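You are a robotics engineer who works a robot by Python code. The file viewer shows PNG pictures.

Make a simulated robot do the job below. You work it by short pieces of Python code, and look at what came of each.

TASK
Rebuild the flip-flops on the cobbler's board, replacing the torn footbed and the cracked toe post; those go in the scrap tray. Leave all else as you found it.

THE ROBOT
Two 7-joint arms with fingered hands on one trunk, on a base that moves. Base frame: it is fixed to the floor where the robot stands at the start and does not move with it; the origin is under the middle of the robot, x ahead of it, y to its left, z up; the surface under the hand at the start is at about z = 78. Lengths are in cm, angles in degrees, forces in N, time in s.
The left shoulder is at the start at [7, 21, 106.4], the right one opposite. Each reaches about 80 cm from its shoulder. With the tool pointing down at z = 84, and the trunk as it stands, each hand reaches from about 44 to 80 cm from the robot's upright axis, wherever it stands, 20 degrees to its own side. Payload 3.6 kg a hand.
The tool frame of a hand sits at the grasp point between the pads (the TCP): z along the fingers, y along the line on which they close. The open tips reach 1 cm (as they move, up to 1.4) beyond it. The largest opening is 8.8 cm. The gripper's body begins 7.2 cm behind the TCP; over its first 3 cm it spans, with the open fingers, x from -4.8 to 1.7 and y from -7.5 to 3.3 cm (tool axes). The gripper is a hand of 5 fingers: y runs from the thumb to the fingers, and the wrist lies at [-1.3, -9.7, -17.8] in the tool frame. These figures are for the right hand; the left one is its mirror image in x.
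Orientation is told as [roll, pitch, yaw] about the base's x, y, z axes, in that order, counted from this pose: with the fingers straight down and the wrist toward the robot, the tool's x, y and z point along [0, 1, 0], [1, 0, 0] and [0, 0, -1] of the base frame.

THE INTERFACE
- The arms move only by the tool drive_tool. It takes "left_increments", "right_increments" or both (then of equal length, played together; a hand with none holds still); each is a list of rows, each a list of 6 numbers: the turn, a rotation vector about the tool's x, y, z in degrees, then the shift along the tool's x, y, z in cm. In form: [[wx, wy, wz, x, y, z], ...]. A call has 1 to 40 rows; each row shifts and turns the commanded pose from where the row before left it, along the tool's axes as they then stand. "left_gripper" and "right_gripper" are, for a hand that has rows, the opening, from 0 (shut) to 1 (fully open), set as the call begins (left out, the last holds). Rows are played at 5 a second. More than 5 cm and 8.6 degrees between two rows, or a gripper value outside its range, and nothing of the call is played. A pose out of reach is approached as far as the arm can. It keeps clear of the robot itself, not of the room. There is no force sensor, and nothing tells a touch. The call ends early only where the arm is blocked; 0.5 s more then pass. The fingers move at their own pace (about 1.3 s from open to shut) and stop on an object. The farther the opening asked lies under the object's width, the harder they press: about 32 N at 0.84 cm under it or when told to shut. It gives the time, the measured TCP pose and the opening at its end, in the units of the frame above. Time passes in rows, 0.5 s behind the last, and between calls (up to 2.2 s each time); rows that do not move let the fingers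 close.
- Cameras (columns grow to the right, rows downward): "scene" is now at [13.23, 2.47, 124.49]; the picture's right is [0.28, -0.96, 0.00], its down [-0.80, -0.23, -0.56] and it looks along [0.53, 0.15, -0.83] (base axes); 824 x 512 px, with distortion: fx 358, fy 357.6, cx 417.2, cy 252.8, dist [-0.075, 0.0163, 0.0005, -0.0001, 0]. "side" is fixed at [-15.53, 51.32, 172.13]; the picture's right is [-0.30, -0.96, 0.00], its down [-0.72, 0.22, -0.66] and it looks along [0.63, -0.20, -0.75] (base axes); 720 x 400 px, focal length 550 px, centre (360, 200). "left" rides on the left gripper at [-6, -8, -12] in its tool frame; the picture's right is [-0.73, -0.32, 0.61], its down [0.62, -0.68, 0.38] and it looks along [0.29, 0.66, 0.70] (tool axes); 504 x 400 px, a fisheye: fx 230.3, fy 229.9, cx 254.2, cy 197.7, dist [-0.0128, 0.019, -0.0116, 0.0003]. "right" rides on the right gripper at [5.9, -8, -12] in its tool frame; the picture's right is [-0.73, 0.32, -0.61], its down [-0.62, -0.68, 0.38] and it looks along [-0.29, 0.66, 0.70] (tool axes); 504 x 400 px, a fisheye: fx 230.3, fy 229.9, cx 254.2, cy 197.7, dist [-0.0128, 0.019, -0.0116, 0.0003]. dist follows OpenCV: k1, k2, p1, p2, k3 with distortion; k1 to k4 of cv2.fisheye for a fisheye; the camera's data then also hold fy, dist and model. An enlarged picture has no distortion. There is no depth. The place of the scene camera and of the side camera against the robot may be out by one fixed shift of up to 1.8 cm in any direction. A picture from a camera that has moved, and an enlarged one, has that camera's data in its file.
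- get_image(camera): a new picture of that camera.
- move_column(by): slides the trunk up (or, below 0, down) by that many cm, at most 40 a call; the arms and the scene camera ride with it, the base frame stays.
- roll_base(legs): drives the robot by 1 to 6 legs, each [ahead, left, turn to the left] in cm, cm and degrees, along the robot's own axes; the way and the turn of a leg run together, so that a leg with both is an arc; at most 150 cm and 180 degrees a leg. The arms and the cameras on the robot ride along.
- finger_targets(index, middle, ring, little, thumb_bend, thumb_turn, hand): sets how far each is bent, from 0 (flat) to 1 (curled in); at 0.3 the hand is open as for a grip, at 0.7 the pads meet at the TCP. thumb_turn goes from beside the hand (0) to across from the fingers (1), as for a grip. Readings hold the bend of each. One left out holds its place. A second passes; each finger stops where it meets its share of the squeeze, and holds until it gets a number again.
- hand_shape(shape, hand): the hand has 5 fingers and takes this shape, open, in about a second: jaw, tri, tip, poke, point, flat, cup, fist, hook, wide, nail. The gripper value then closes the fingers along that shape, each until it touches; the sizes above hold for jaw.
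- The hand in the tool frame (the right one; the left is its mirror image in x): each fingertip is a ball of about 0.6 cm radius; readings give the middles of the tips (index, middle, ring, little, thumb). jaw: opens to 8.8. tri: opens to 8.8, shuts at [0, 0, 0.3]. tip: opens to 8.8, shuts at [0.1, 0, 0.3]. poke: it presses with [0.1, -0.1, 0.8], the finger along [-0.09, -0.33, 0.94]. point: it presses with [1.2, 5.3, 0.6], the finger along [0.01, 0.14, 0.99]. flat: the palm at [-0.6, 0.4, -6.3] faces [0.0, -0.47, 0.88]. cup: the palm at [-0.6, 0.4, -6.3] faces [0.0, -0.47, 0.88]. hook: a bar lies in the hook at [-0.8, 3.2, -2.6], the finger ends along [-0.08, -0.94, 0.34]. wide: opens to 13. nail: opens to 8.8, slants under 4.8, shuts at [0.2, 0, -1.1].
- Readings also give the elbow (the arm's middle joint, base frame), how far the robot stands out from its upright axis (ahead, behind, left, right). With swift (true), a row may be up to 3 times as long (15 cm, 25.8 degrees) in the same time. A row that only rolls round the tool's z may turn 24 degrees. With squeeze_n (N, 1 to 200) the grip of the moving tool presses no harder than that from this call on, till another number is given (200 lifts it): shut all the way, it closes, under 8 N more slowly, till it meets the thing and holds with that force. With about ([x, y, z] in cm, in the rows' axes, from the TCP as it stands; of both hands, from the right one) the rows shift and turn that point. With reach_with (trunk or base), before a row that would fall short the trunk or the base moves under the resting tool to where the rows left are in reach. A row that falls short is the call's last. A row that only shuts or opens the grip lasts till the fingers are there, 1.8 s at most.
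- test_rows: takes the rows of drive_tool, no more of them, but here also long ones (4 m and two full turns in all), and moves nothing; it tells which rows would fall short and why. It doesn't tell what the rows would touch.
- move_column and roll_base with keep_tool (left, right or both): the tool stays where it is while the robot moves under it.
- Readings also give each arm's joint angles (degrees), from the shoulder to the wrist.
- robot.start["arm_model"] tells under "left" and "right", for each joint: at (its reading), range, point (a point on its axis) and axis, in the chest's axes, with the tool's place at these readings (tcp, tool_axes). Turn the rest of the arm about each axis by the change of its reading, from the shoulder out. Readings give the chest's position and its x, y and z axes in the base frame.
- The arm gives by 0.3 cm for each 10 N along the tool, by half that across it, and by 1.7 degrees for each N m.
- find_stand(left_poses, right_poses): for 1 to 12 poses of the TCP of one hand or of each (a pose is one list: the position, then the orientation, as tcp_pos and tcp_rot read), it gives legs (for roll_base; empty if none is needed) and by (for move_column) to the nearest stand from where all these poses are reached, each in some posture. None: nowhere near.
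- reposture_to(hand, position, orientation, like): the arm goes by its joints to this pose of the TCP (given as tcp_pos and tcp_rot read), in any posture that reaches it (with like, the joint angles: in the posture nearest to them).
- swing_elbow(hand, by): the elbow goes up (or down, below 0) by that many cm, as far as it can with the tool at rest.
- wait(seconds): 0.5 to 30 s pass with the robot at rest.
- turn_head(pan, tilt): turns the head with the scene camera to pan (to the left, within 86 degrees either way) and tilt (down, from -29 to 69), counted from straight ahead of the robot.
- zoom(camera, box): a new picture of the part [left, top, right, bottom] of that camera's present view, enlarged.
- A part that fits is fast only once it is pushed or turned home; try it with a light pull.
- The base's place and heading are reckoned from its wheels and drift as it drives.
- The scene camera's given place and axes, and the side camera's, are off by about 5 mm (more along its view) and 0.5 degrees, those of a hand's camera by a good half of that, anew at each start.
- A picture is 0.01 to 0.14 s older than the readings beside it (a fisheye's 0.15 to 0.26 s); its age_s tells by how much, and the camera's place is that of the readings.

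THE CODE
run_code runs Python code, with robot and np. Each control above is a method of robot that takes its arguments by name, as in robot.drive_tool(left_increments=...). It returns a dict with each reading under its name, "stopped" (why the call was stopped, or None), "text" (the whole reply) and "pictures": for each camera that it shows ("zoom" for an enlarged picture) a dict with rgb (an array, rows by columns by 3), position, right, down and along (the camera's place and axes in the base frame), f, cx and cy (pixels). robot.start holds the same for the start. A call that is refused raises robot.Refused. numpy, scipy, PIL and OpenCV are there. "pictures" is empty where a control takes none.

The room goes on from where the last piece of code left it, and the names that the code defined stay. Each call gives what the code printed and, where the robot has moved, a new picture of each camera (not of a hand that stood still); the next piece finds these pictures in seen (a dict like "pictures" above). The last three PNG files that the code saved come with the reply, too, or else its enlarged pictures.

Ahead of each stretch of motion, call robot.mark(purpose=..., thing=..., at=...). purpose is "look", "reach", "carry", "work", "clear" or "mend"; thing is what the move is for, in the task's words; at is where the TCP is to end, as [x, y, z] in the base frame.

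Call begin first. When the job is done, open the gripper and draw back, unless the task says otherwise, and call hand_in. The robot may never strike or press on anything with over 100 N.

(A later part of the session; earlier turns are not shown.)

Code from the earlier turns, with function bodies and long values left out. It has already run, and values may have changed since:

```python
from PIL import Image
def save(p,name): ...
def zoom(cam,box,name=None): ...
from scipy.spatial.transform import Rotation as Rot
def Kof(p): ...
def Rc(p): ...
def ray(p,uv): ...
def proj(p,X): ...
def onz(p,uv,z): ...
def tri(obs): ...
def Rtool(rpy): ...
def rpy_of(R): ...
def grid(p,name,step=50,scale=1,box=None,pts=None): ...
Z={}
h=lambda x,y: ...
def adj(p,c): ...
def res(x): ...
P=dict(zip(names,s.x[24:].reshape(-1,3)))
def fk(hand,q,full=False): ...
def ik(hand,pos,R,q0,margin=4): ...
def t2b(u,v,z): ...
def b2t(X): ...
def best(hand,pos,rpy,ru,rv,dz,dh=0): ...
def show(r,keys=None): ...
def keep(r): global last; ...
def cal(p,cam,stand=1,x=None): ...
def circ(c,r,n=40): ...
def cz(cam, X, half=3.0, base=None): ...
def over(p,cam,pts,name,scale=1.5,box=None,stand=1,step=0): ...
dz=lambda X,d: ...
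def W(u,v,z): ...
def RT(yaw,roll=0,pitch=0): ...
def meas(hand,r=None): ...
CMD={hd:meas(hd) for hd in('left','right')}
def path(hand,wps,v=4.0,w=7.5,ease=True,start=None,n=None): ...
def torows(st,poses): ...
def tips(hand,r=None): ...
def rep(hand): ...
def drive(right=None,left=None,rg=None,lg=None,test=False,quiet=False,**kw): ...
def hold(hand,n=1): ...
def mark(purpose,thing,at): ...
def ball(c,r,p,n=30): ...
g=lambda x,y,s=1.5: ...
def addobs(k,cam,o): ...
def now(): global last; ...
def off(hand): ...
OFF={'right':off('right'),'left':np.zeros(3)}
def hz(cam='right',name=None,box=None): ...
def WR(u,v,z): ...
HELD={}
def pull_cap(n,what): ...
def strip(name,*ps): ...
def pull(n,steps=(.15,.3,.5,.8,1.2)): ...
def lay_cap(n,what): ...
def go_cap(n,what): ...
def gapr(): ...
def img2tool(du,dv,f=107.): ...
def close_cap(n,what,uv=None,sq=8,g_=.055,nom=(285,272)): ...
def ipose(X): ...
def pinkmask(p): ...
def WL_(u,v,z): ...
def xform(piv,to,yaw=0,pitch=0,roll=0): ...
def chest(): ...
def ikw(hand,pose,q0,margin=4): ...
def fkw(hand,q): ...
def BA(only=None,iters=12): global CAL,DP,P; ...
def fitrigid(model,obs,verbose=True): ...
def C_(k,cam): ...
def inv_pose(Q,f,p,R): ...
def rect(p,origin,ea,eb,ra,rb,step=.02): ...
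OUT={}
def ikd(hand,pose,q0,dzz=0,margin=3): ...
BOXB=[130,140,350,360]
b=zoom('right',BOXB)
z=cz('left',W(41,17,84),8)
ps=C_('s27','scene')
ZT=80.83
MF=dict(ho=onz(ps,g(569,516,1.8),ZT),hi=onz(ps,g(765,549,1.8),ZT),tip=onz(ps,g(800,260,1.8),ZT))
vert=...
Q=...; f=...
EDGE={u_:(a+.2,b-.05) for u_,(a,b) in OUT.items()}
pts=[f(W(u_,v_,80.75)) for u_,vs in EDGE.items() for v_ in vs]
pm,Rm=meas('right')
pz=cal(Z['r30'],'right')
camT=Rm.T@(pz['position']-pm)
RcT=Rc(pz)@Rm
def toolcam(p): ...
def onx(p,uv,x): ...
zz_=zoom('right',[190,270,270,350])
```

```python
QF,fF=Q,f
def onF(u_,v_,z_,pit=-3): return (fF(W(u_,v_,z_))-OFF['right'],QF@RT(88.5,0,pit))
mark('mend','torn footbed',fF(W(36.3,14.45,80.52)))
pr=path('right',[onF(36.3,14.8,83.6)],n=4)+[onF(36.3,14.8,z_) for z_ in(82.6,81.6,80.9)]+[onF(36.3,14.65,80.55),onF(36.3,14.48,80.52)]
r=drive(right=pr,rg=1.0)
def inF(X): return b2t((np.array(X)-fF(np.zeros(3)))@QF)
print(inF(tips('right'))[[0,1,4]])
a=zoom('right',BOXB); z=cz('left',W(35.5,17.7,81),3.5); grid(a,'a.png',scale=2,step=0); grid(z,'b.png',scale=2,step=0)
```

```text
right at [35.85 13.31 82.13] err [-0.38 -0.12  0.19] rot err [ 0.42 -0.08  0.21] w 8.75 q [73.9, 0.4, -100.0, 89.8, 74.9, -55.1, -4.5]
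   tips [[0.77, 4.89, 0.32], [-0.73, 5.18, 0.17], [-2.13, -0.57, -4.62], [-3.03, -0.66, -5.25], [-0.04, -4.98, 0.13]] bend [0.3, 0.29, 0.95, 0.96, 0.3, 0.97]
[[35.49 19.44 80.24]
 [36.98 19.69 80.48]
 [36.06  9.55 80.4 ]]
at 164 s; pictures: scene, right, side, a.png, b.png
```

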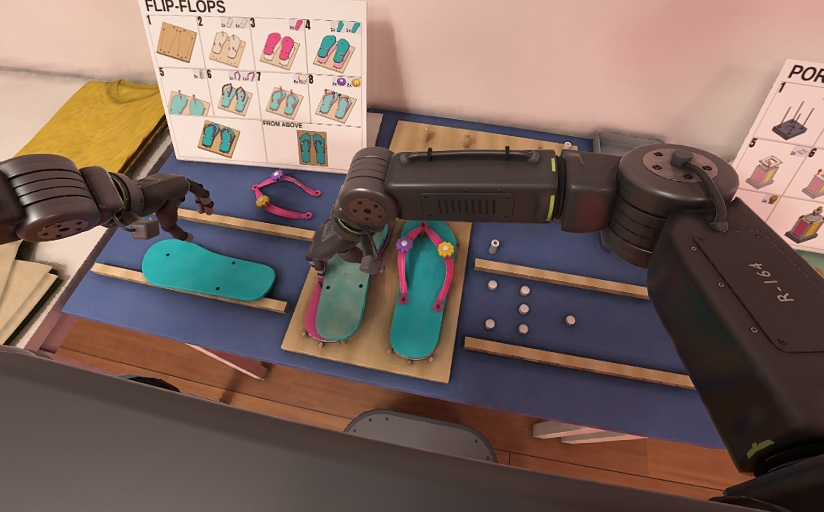

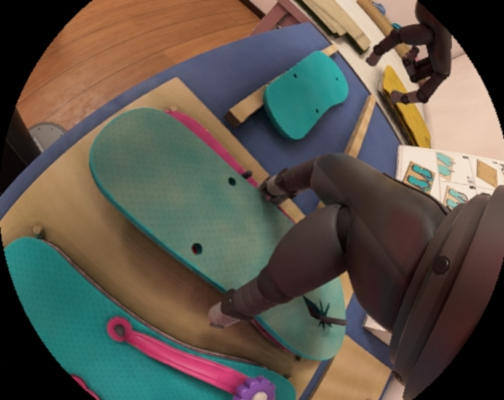

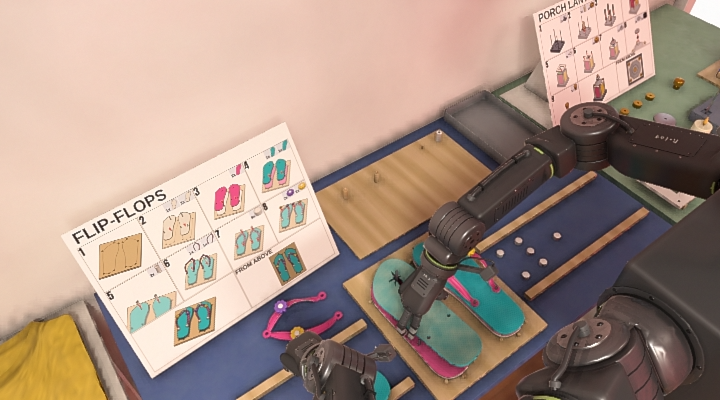

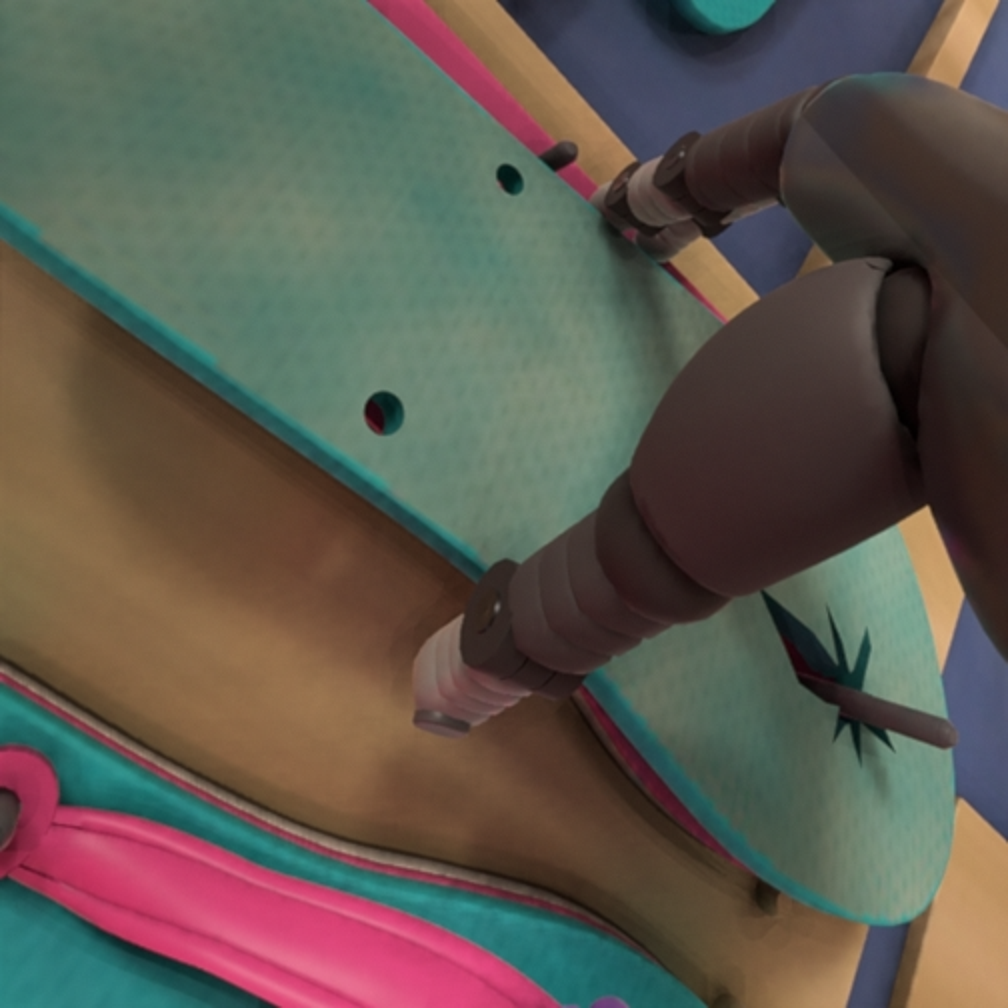

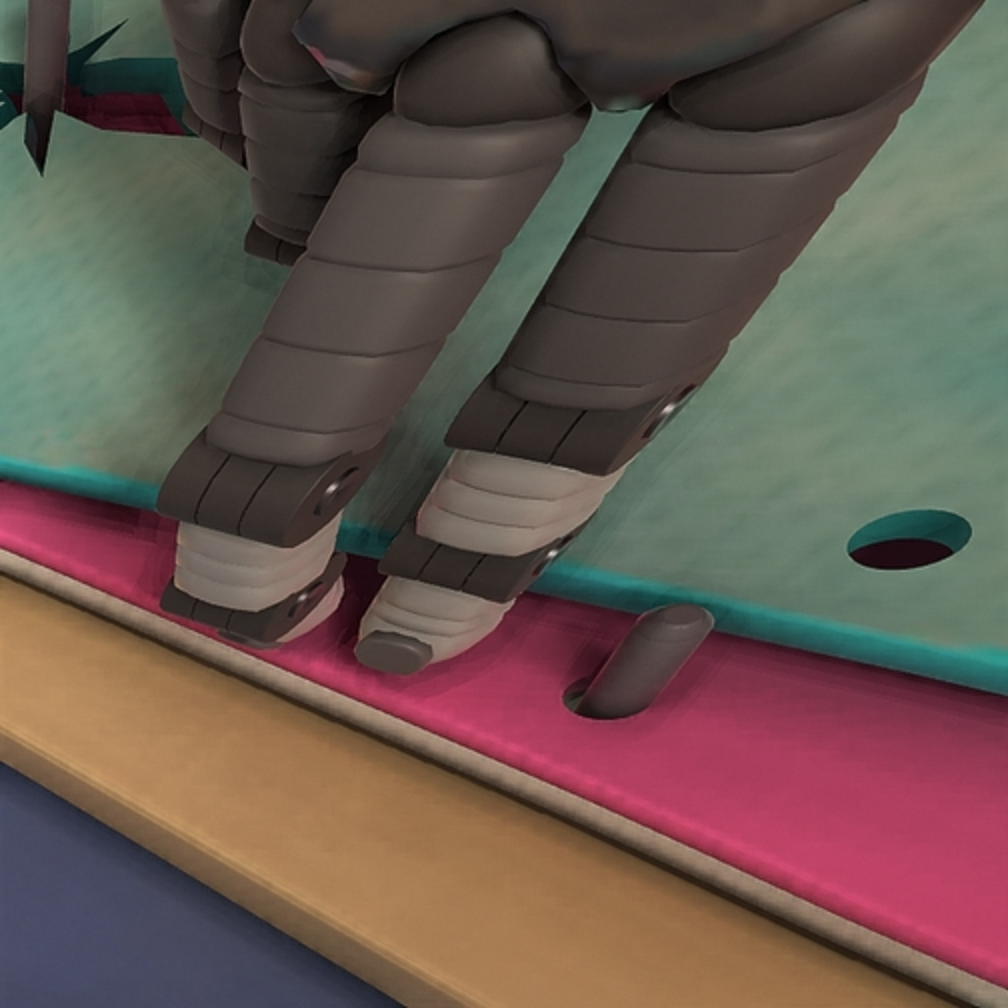

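```python
r=drive(right=hold('right',7),rg=.6,squeeze_n=22); print(inF(tips('right'))[[0,1,4]])
a=zoom('right',BOXB); Z['r31']=a; z=cz('left',W(35.5,17.7,81),3.5); grid(a,'a.png',scale=2,step=0); grid(z,'b.png',scale=2,step=0)
Z['d31']=zoom('side',[360,245,500,385]); save(Z['d31'],'c.png')
```

```text
right at [35.86 13.26 82.09] err [-0.37 -0.16  0.15] rot err [-0.2   0.04  0.07] w 7.66 q [74.0, 0.2, -100.1, 89.7, 74.9, -55.4, -4.4]
   tips [[0.65, 4.48, 0.47], [-0.73, 4.5, 0.28], [-2.03, -0.39, -5.47], [-3.1, -0.5, -5.86], [0.02, -4.22, 0.3]] bend [0.34, 0.35, 1.0, 1.0, 0.41, 0.98]
[[35.61 18.98 80.  ]
 [36.98 18.97 80.26]
 [36.02 10.27 80.22]]
at 167 s; pictures: scene, right, side, a.png, b.png, c.png
```

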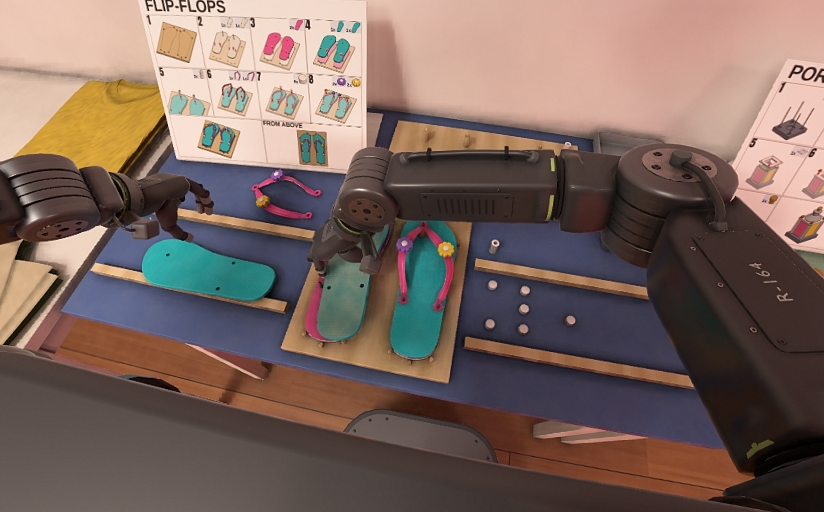

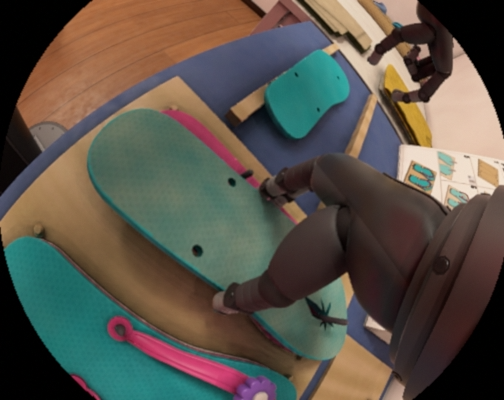

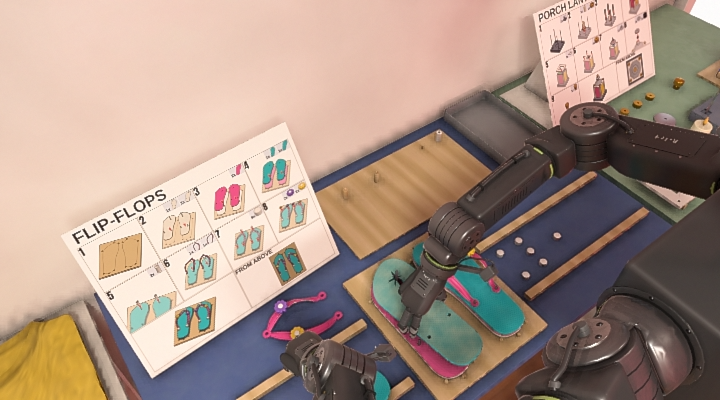

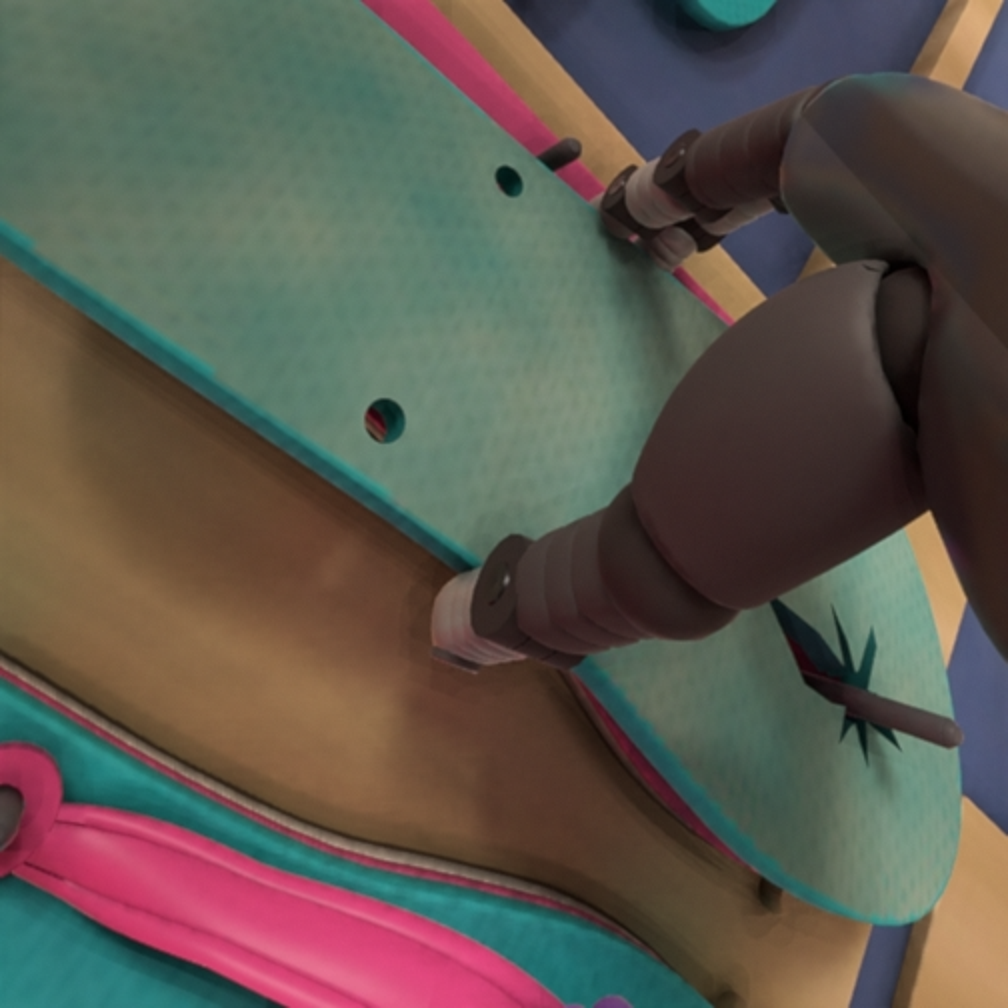

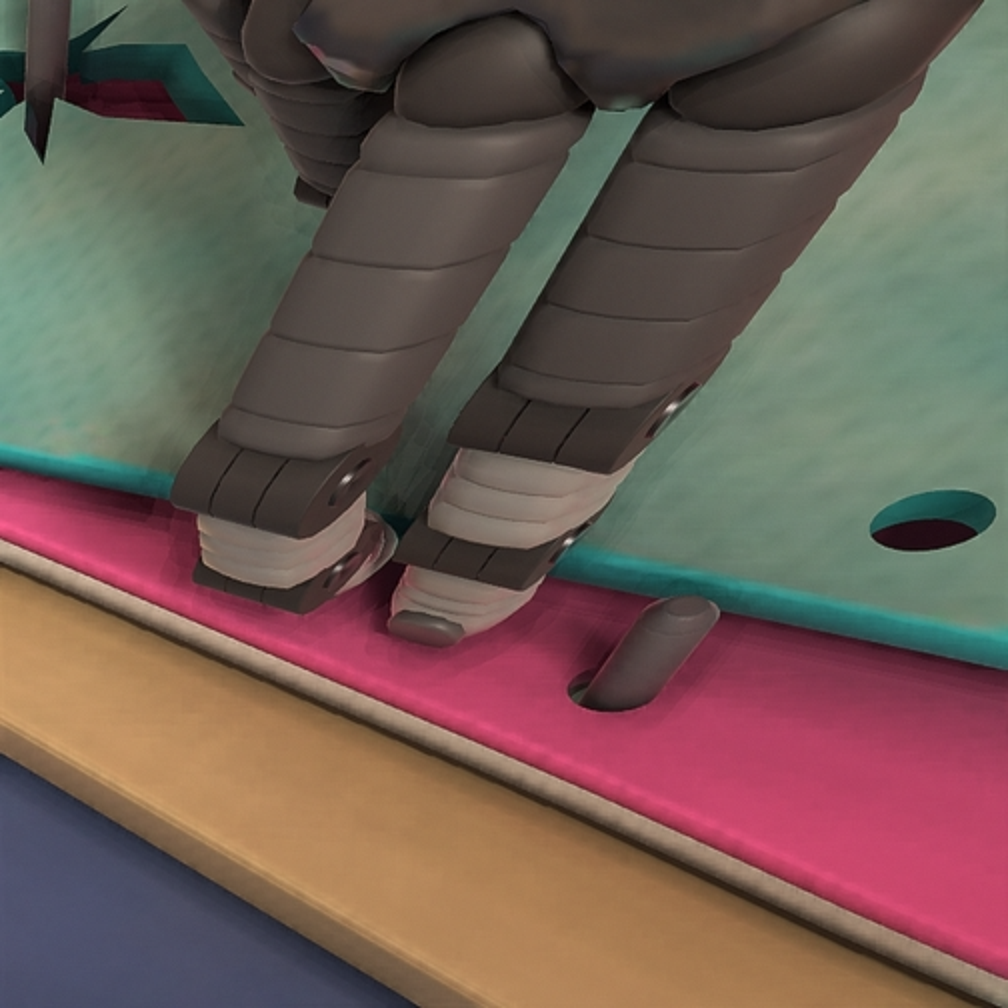

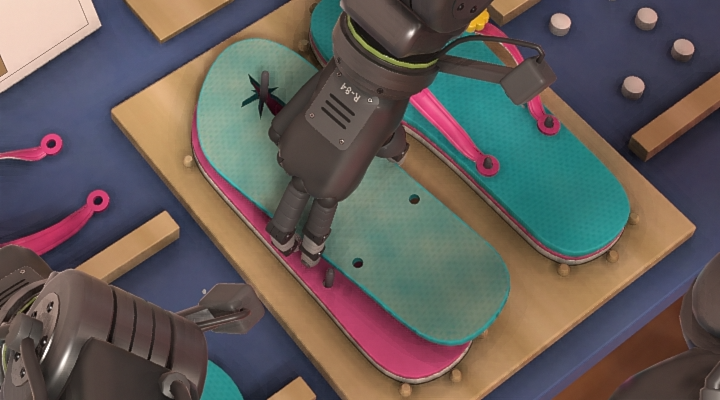

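```python
p,R=CMD['right']; pv=W(45.5,12.85,81.95)-OFF['right']
n_=QF@np.array([0,0,1.]); axv=np.cross(n_,[0,0,1.]); ang=np.arcsin(np.linalg.norm(axv)); axv/=np.linalg.norm(axv)
def lev(s,e):
    Q=Rot.from_rotvec(axv*ang*s).as_matrix(); return (pv+Q@(p-pv)+[0,0,e],Q@R)
mark('work','torn footbed',lev(1,4)[0])
r=drive(right=[lev(s_,e) for s_,e in((.12,.1),(.32,.28),(.55,.5),(.78,.72),(.95,.95),(1,1.2))])
a=zoom('right',BOXB); strip('a.png',Z['r31'],a); z=cz('left',W(41,17,84),8); grid(z,'b.png',scale=2,step=0)
```

```text
right at [35.97 13.25 83.19] err [-0.26 -0.16  0.14] rot err [-0.19  0.08  0.24] w 7.6 q [70.7, 8.2, -97.6, 97.4, 69.5, -45.5, -5.0]
   tips [[0.75, 4.43, 0.44], [-0.73, 4.5, 0.28], [-2.1, -0.33, -5.53], [-3.1, -0.5, -5.86], [0.1, -4.14, 0.3]] bend [0.35, 0.35, 1.0, 1.0, 0.41, 0.98]
at 168 s; pictures: scene, right, side, a.png, b.png
```

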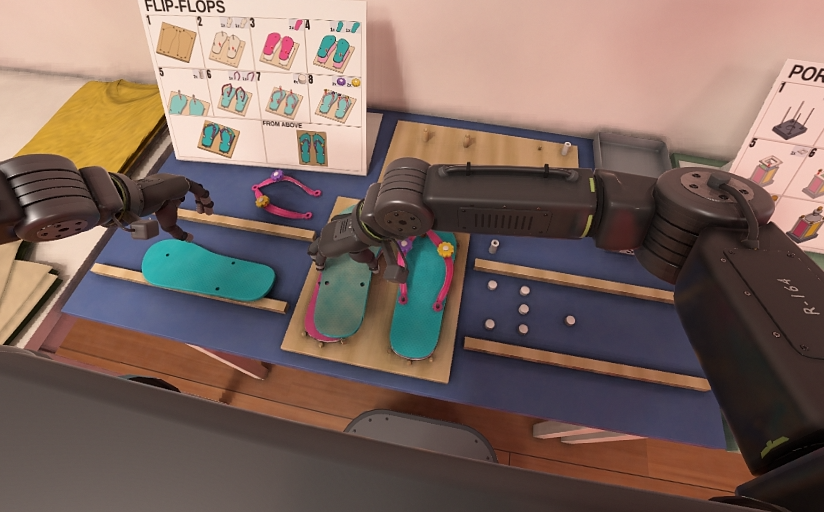

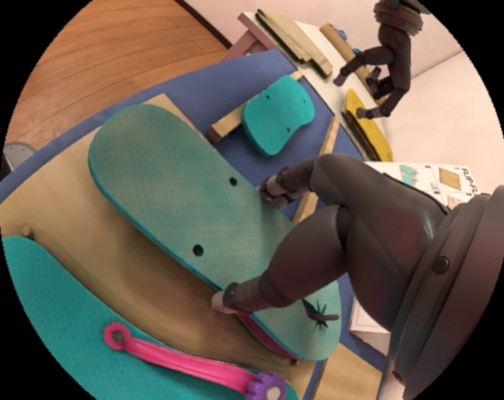

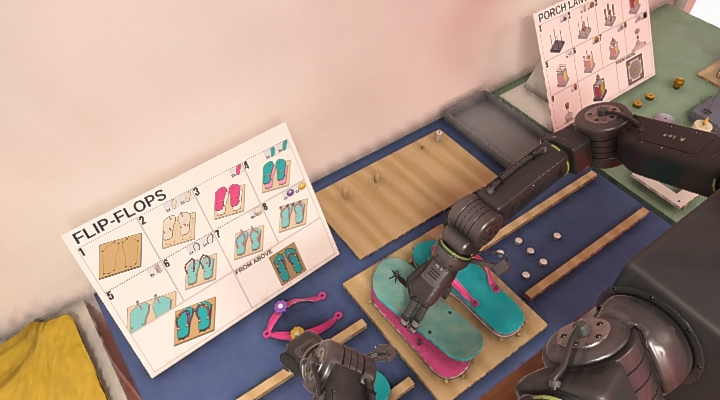

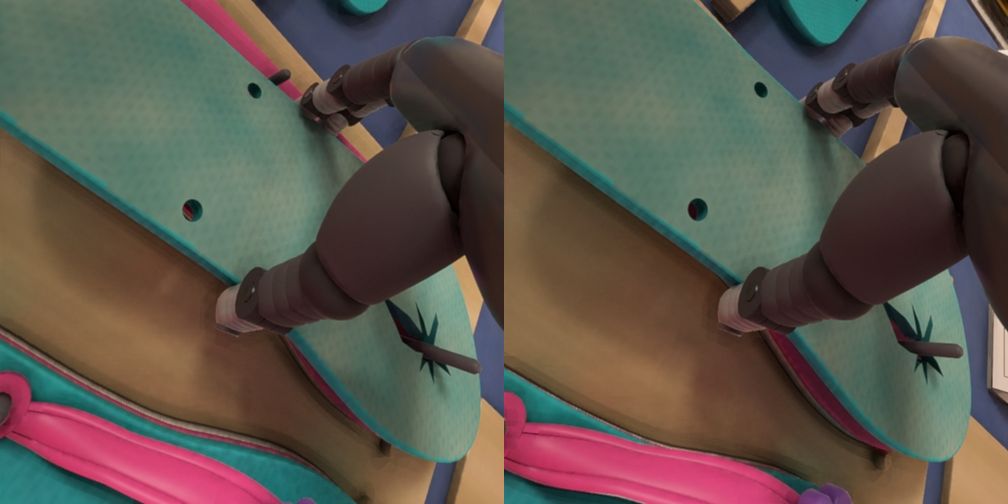

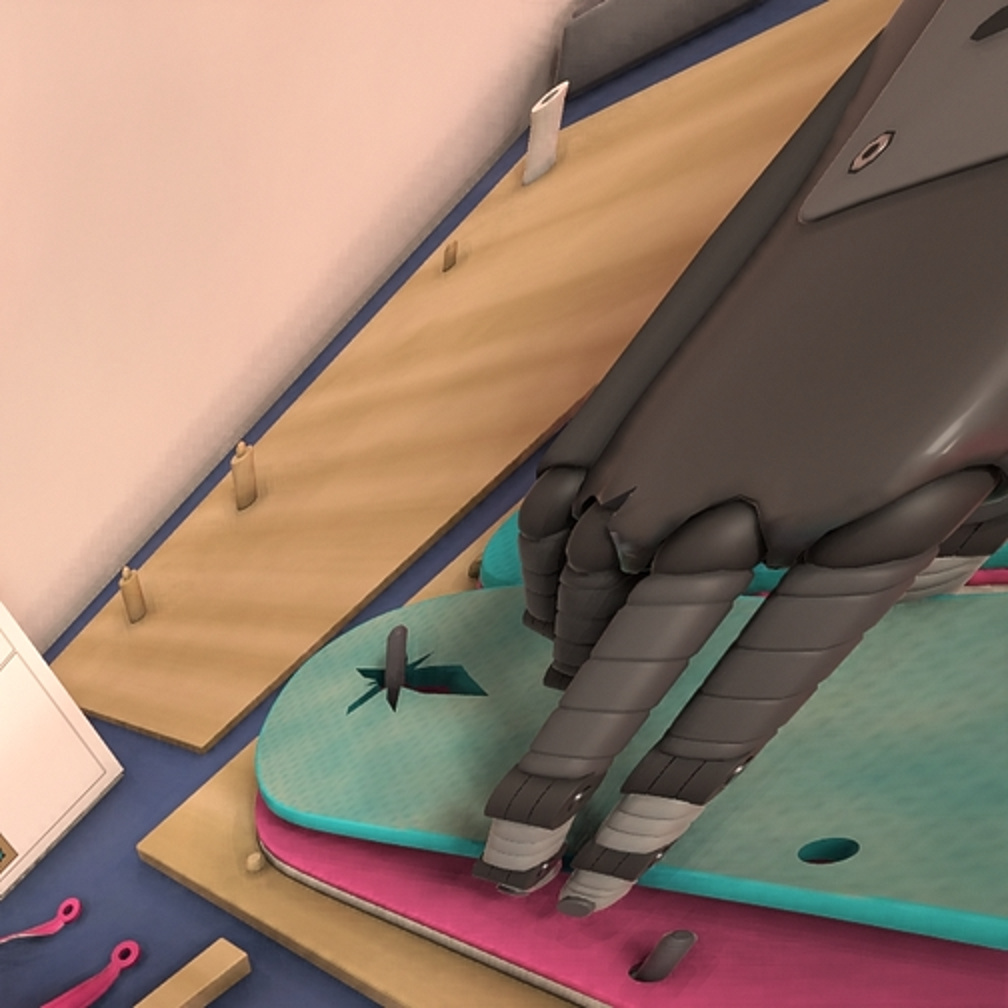

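```python
p,R=CMD['right']; pv=W(45.5,12.85,82.6)-OFF['right']; ev=W(0,1,0)
def tup(a_,e):
    Q=Rot.from_rotvec(-ev*np.radians(a_)).as_matrix(); return (pv+Q@(p-pv)+[0,0,e],Q@R)
r=drive(right=[tup(a_,e) for a_,e in((1,.3),(2.5,.7),(4,1.15),(4.5,1.5),(4.5,1.9),(4.5,2.3))])
a=zoom('right',BOXB); strip('a.png',Z['r31'],a); z=cz('left',W(41,17,84),8); grid(z,'b.png',scale=2,step=0)
```

```text
right at [35.89 13.3  84.75] err [-0.32 -0.1   0.15] rot err [ 0.09 -0.02 -0.24] w 7.73 q [72.1, 8.7, -97.3, 101.9, 62.5, -47.4, 0.8]
   tips [[0.82, 4.54, 0.36], [-0.73, 4.5, 0.28], [-2.1, -0.33, -5.53], [-3.1, -0.5, -5.86], [0.01, -4.21, 0.31]] bend [0.33, 0.35, 1.0, 1.0, 0.41, 0.98]
at 170 s; pictures: scene, right, side, a.png, b.png
```

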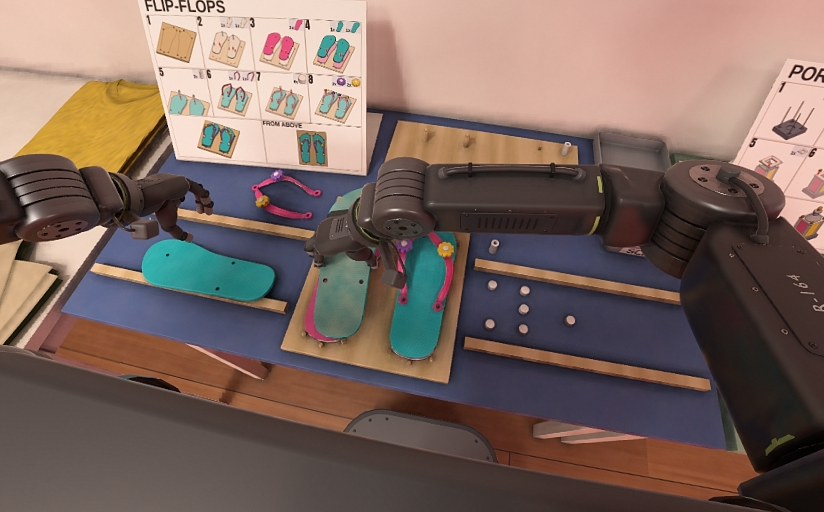

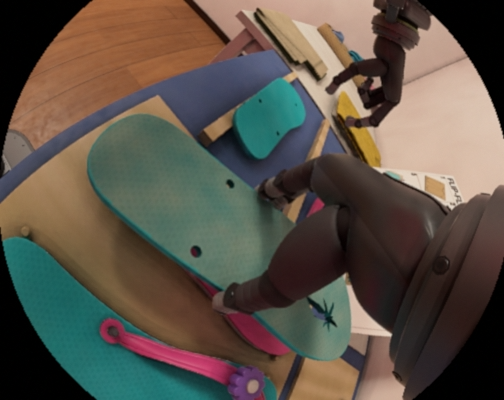

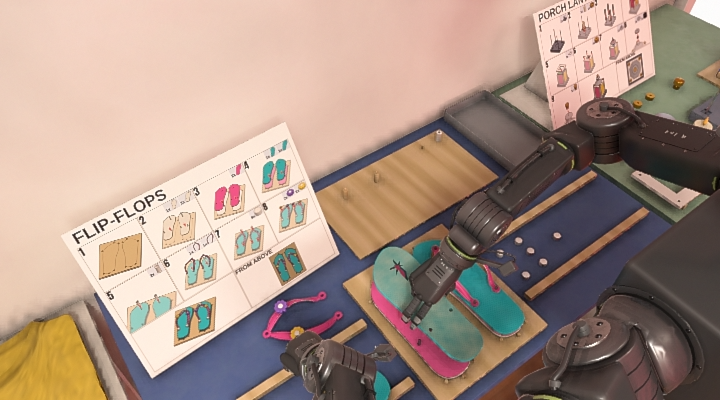

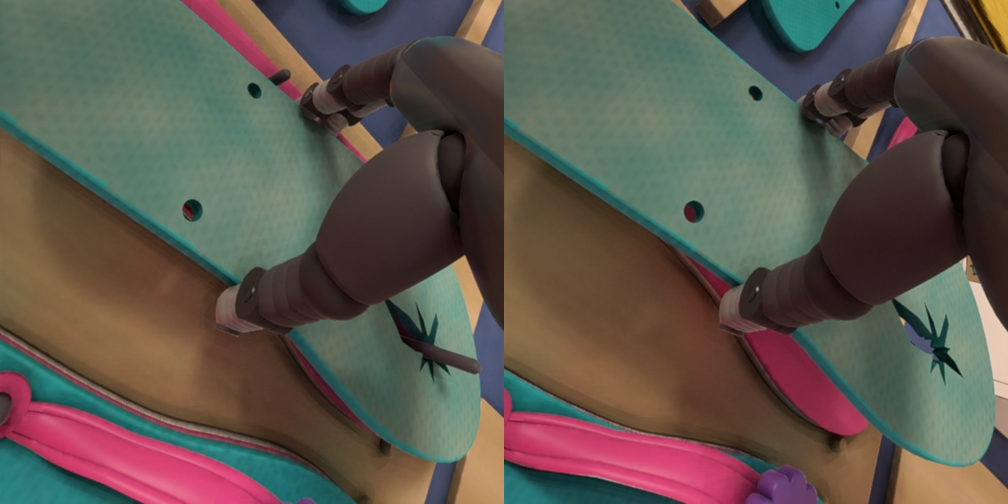

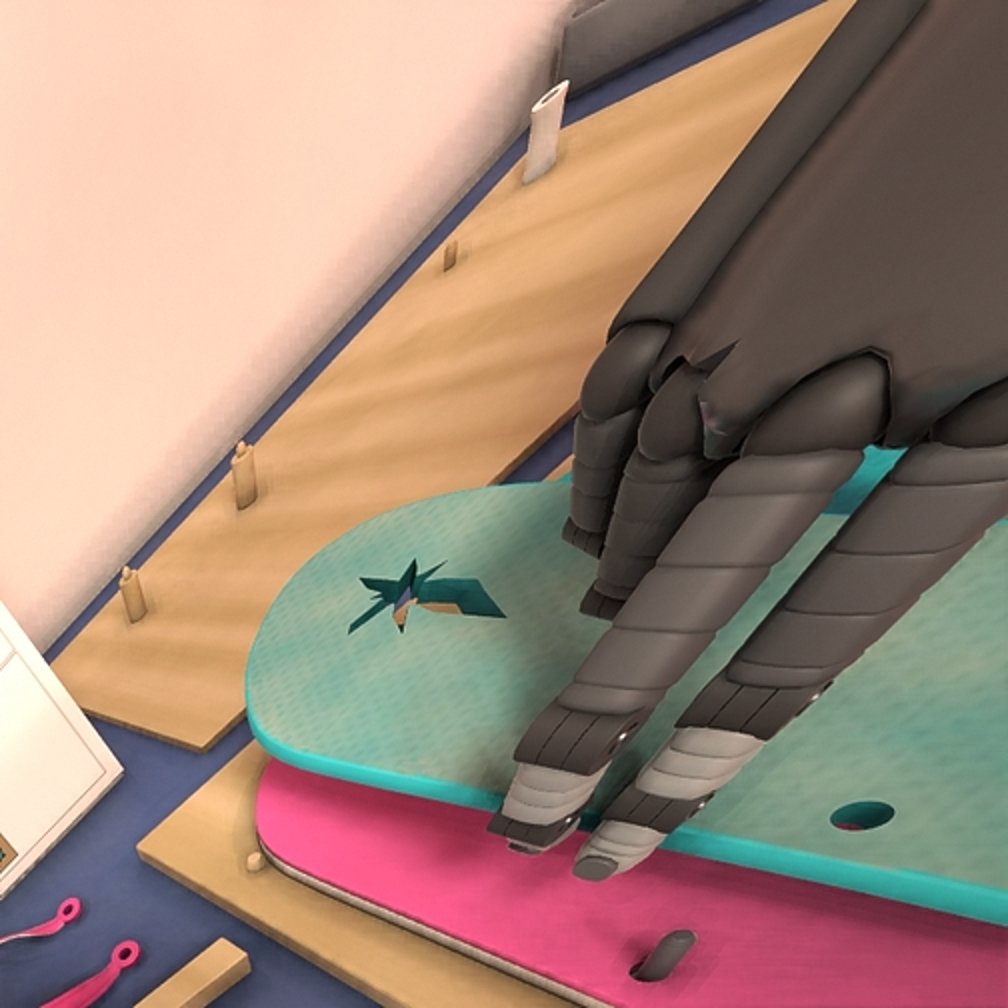

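```python
for c in ['scene','side','right']:
    p=robot.get_image(camera=c)['pictures'][c]; Z['now_'+c]=p; grid(p,'n_'+c+'.png',step=0,scale=1.6)
print({k:(np.round(v,2).tolist() if isinstance(v,(list,np.ndarray,float)) else v) for k,v in last.items() if k not in('pictures','text')})
for hd in ['right','left']: print(hd,b2t(CMD[hd][0]),rpy_of(CMD[hd][1]))
print(MF); print(EDGE)
```

```text
{'stopped': None, 'time_s': 169.7, 'left_tcp_pos': [22.12, 46.52, 89.17], 'left_tcp_rot': [0.0, 0.0, 18.7], 'left_grip_width': 3.91, 'left_shape': 'tri', 'left_bend': [0.53, 0.53, 0.95, 0.96, 0.51, 1.0], 'left_fingertips': [[-0.67, 2.46, 0.27], [0.77, 2.56, 0.35], [2.1, -0.53, -4.64], [3.06, -0.72, -5.18], [0.02, -2.56, 0.21]], 'left_joint angles': [44.5, 106.3, -73.5, 132.4, 45.8, -33.4, 54.0], 'left_elbow': [-12.69, 46.66, 121.29], 'right_tcp_pos': [29.69, 24.16, 84.75], 'right_tcp_rot': [-7.5, 0.3, 114.5], 'right_grip_width': 7.73, 'right_shape': 'tri', 'right_bend': [0.33, 0.35, 1.0, 1.0, 0.41, 0.98], 'right_fingertips': [[0.82, 4.54, 0.36], [-0.73, 4.5, 0.28], [-2.1, -0.33, -5.53], [-3.1, -0.5, -5.86], [0.01, -4.21, 0.31]], 'right_joint angles': [72.1, 8.7, -97.3, 101.9, 62.5, -47.4, 0.8], 'right_elbow': [42.14, -12.84, 106.68], "right joints allow a turn about the tool's z of": [60.0, -90.0], 'trunk travel left (down, up)': [-70.0, 24.0], 'robot x, y, heading': [0.45, -2.84, 19.2], 'stands out': [43.8, 26.7, 58.1, 28.0], 'chest position': [0.65, -2.61, 116.42], 'chest axes': [[0.95, 0.33, -0.0], [-0.33, 0.95, -0.0], [0.0, 0.0, 1.0]], 'head pan, tilt': [10.1, 60.0]}
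right [36.21 13.4  84.6 ] [ -7.47   0.39 114.74]
left [35.92 36.92 88.97] [ 0.   0.  18.8]
{'ho': array([25.46, 27.26, 80.83]), 'hi': array([27.3 , 22.07, 80.83]), 'tip': array([35.36, 26.43, 80.83]), 'ht': array([38.94, 26.83, 80.83])}
{np.int64(25): (np.float64(12.48), np.float64(17.31)), np.int64(26): (np.float64(11.76), np.float64(18.01)), np.int64(27): (np.float64(11.459999999999999), np.float64(18.37)), np.int64(28): (np.float64(11.379999999999999), np.float64(18.49)), np.int64(29): (np.float64(11.32), np.float64(18.55)), np.int64(30): (np.float64(11.299999999999999), np.float64(18.57)), np.int64(31): (np.float64(11.239999999999998), np.float64(18.57)), np.int64(32): (np.float64(11.2), np.float64(18.55)), np.int64(33): (np.float64(11.16), np.float64(18.59)), np.int64(34): (np.float64(11.12), np.float64(18.63)), np.int64(35): (np.float64(11.04), np.float64(18.650000000000002)), np.int64(36): (np.float64(10.959999999999999), np.float64(18.69)), np.int64(37): (np.float64(10.84), np.float64(18.73)), np.int64(38): (np.float64(10.66), np.float64(18.75)), np.int64(39): (np.float64(10.36), np.float64(18.79)), np.int64(40): (np.float64(10.08), np.float64(18.830000000000002)), np.int64(41): (np.float64(9.799999999999999), np.float64(18.87)), np.int64(42): (np.float64(9.52), np.float64(18.889999999999997)), np.int64(43): (np.float64(9.36), np.float64(18.91)), np.int64(44): (np.float64(9.239999999999998), np.float64(18.889999999999997)), np.int64(45): (np.float64(9.219999999999999), np.float64(18.73)), np.int64(46): (np.float64(9.28), np.float64(18.389999999999997)), np.int64(47): (np.float64(9.44), np.float64(17.75)), np.int64(48): (np.float64(9.719999999999999), np.float64(16.830000000000002)), np.int64(49): (np.float64(10.34), np.float64(15.489999999999998))}
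at 170 s; pictures: n_scene.png, n_side.png, n_right.png
```

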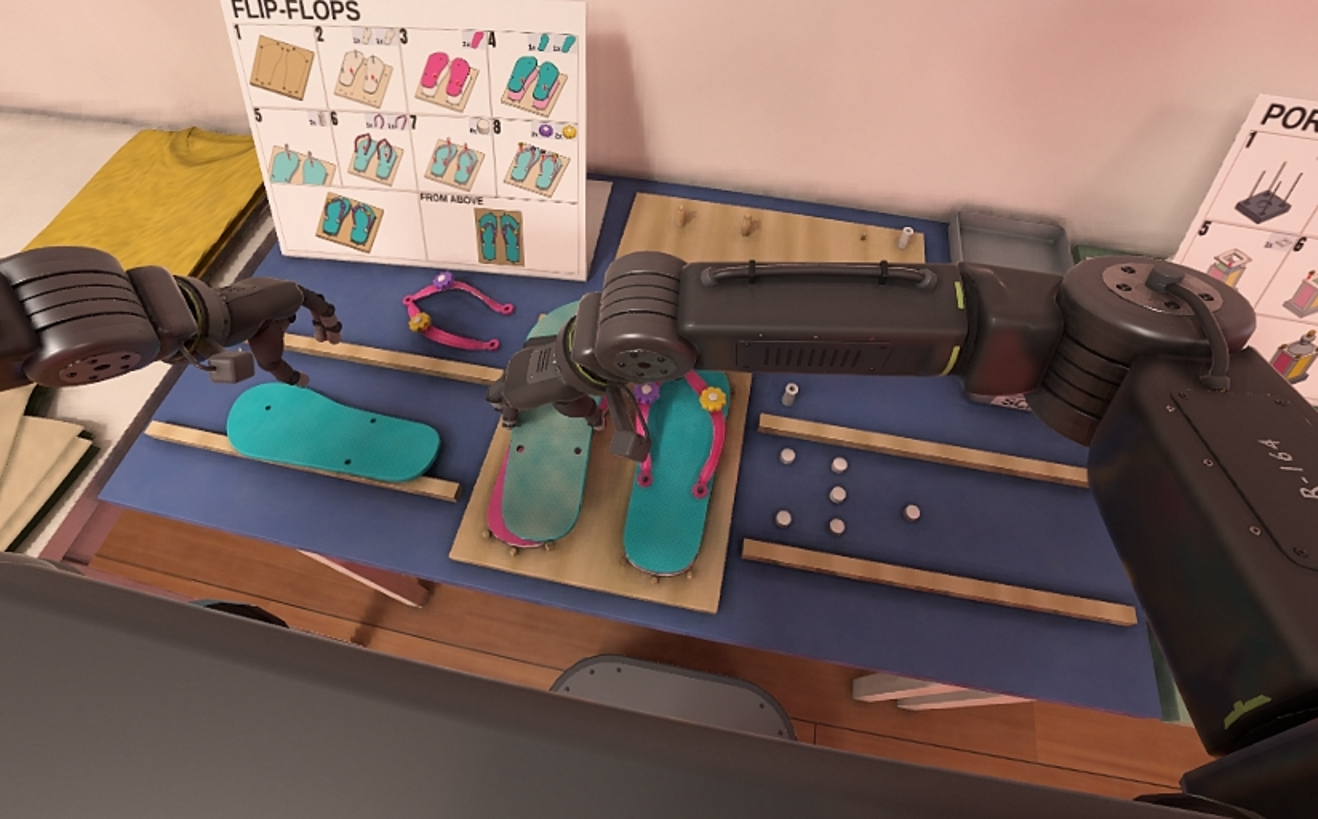

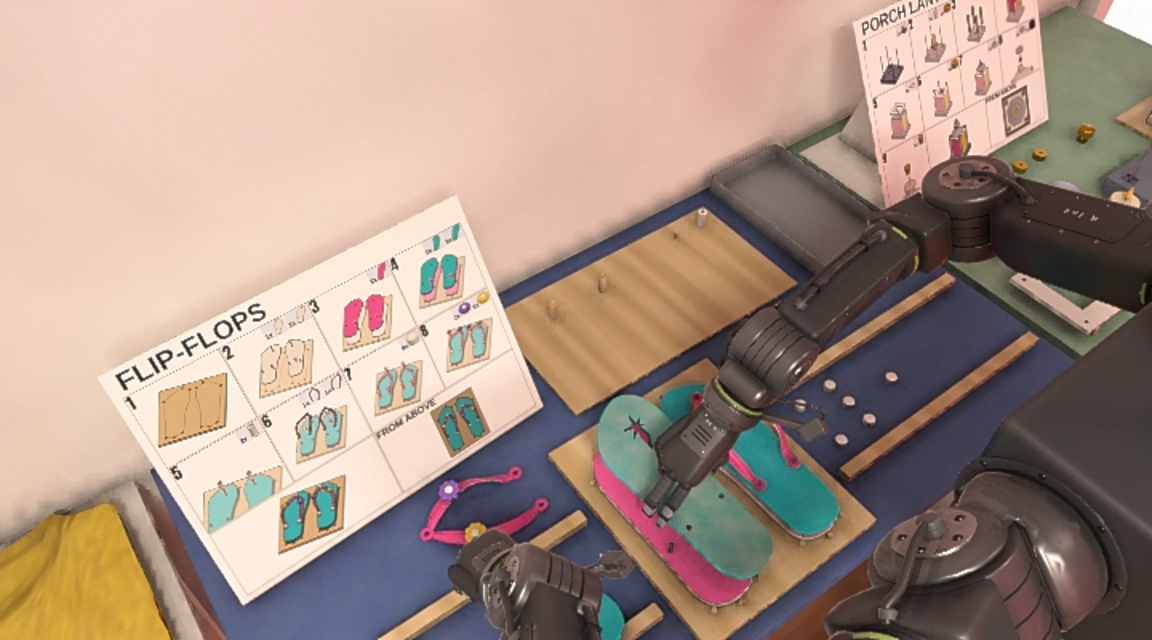

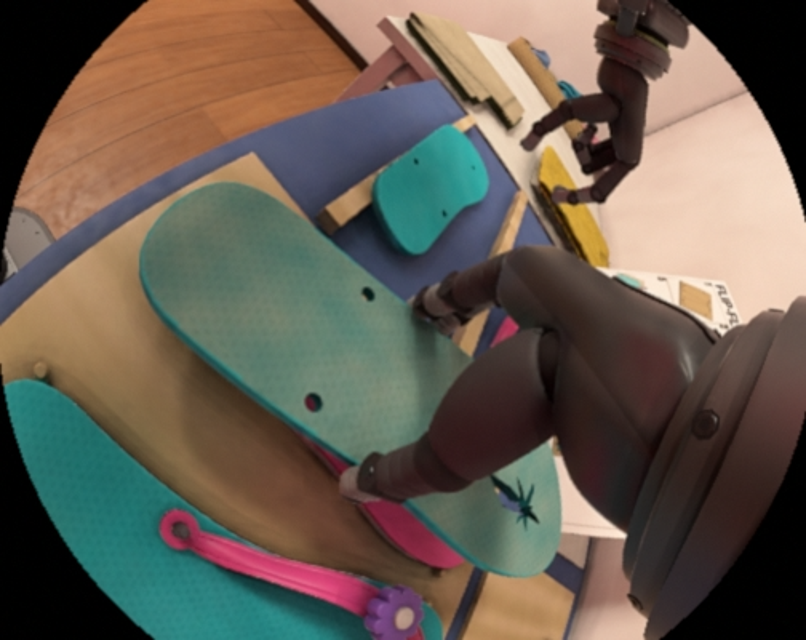

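```python
a=zoom('side',[420,0,700,200],'a.png'); b=zoom('scene',[560,40,824,280],'b.png'); Z['trayS']=a; Z['trayC']=b
print(a['rgb'].shape,b['rgb'].shape)
s=1.6
o={'ho':g(368,294,s),'hi':g(313,402,s)}
os_={'ho':g(520,449,s),'hi':g(577,451,s)}
od={'ho':g(689,529,s),'hi':g(720,496,s),'ht':g(637,431,s)}
FITX0=None
Q,f=fitrigid({k:MF[k] for k in('ho','hi','ht')},[(cal(Z['now_right'],'right'),o),(cal(Z['now_scene'],'scene'),os_),(cal(Z['now_side'],'side'),od)])
OUT=np.array([W(u,EDGE[u][0],80.83) for u in sorted(EDGE)]+[W(49.95,13,80.83)]+[W(u,EDGE[u][1],80.83) for u in sorted(EDGE)[::-1]]+[W(24.35,14.9,80.83)])
over(Z['now_right'],'right',[np.array([f(x) for x in OUT])],'c.png',scale=2)
```

```text
(400, 720, 3) (511, 824, 3)
rms 0.088 rot(u,v,z) [-2.77 -1.12  6.99]
   ho [32.31 15.81 84.33] moved [-0.57 -1.79  3.5 ]
   hi [33.05 10.36 84.61] moved [ 0.09 -1.73  3.78]
   ht [45.42 12.64 84.78] moved [-0.09 -0.21  3.95]
at 170 s; pictures: a.png, b.png, c.png
```

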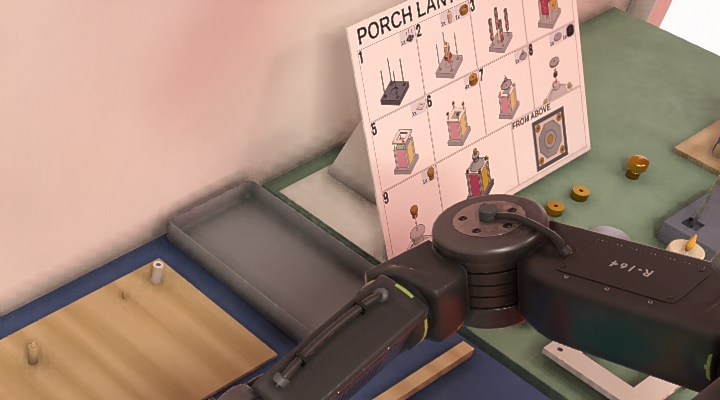

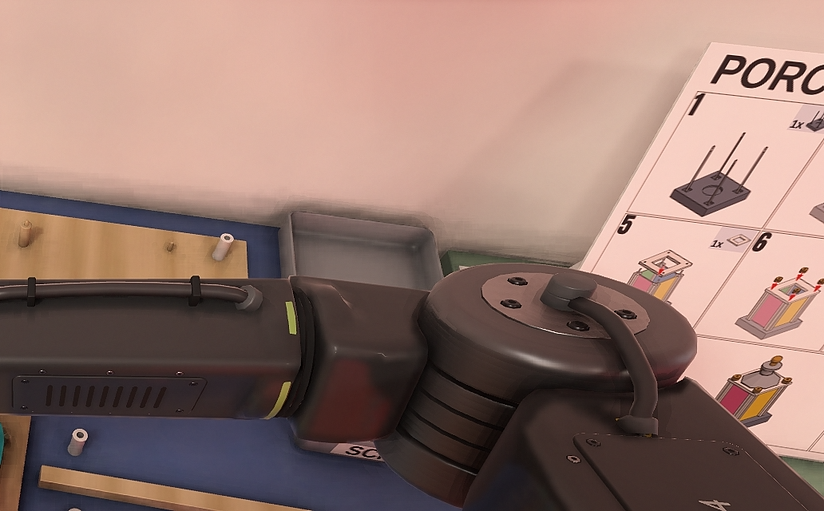

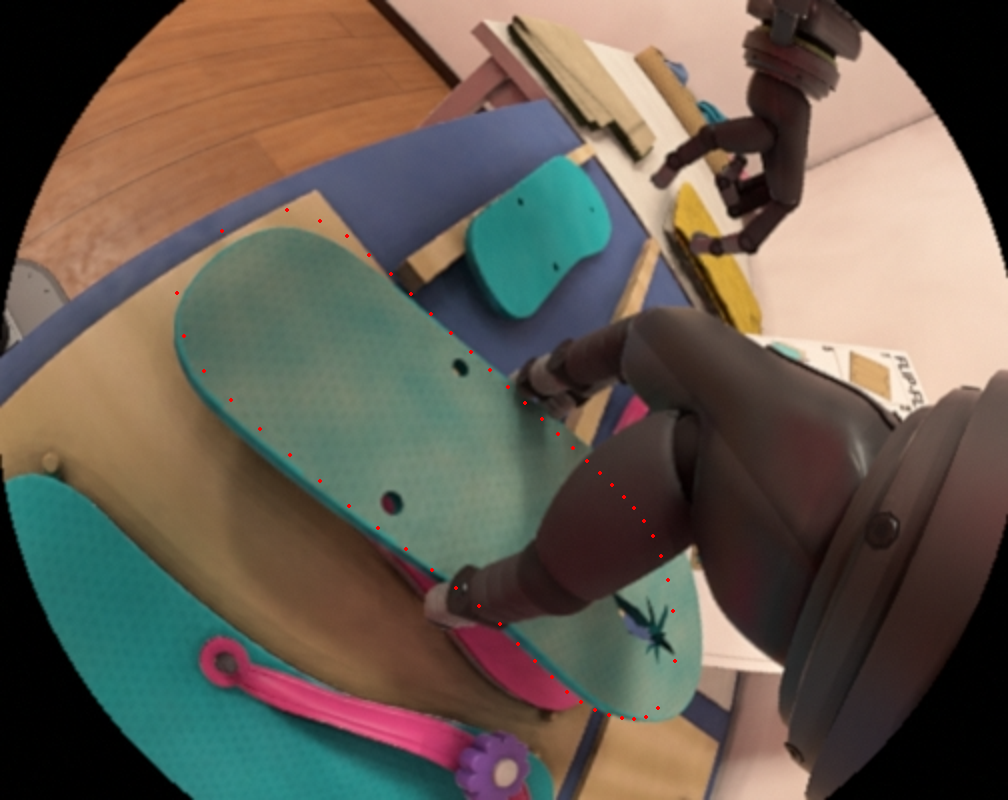

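```python
o['ht']=h(657,634)
Q,f=fitrigid({k:MF[k] for k in('ho','hi','ht')},[(cal(Z['now_right'],'right'),o),(cal(Z['now_scene'],'scene'),os_),(cal(Z['now_side'],'side'),od)])
over(Z['now_right'],'right',[np.array([f(x) for x in OUT])],'c.png',scale=2)
X,e=tri([(cal(a,'side'),(347,28)),(cal(b,'scene'),(711,43))]); print('sheet top-left',b2t(X),e)
X,e=tri([(cal(a,'side'),(361,47)),(cal(b,'scene'),(697,91))]); print('sheet cell',b2t(X),e)
X,e=tri([(cal(a,'side'),(369,122)),(cal(b,'scene'),(627,211))]); print('sheet cell5',b2t(X),e)
print('bottom right',b2t(onz(cal(a,'side'),(591,149),77.8)))
for q in[(168,220),(254,181)]: print(b2t(onz(cal(a,'side'),q,81)))
for q in[(286,211),(437,232)]: print(b2t(onz(cal(b,'scene'),q,81)))
print('heel',b2t(f(W(24.35,14.9,80.83))),'toe',b2t(f(W(49.95,13,80.83))))
```

```text
rms 0.18 rot(u,v,z) [-1.39 -5.73  8.18]
   ho [32.23 15.81 84.38] moved [-0.66 -1.79  3.55]
   hi [33.07 10.37 84.56] moved [ 0.12 -1.72  3.73]
   ht [45.33 12.92 85.77] moved [-0.18  0.07  4.94]
sheet top-left [ 72.81 -48.1  104.41] [0.02 0.02]
sheet cell [ 70.93 -48.88 102.27] [0.34 0.34]
sheet cell5 [ 67.06 -49.1   94.33] [0.04 0.04]
bottom right [ 58.03 -91.55  77.8 ]
[ 78.81 -29.31  81.  ]
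[ 78.17 -44.01  81.  ]
[ 78.62 -28.85  81.  ]
[ 78.43 -44.37  81.  ]
heel [24.2  11.91 83.64] toe [49.68 13.7  86.2 ]
at 170 s; pictures: c.png
```

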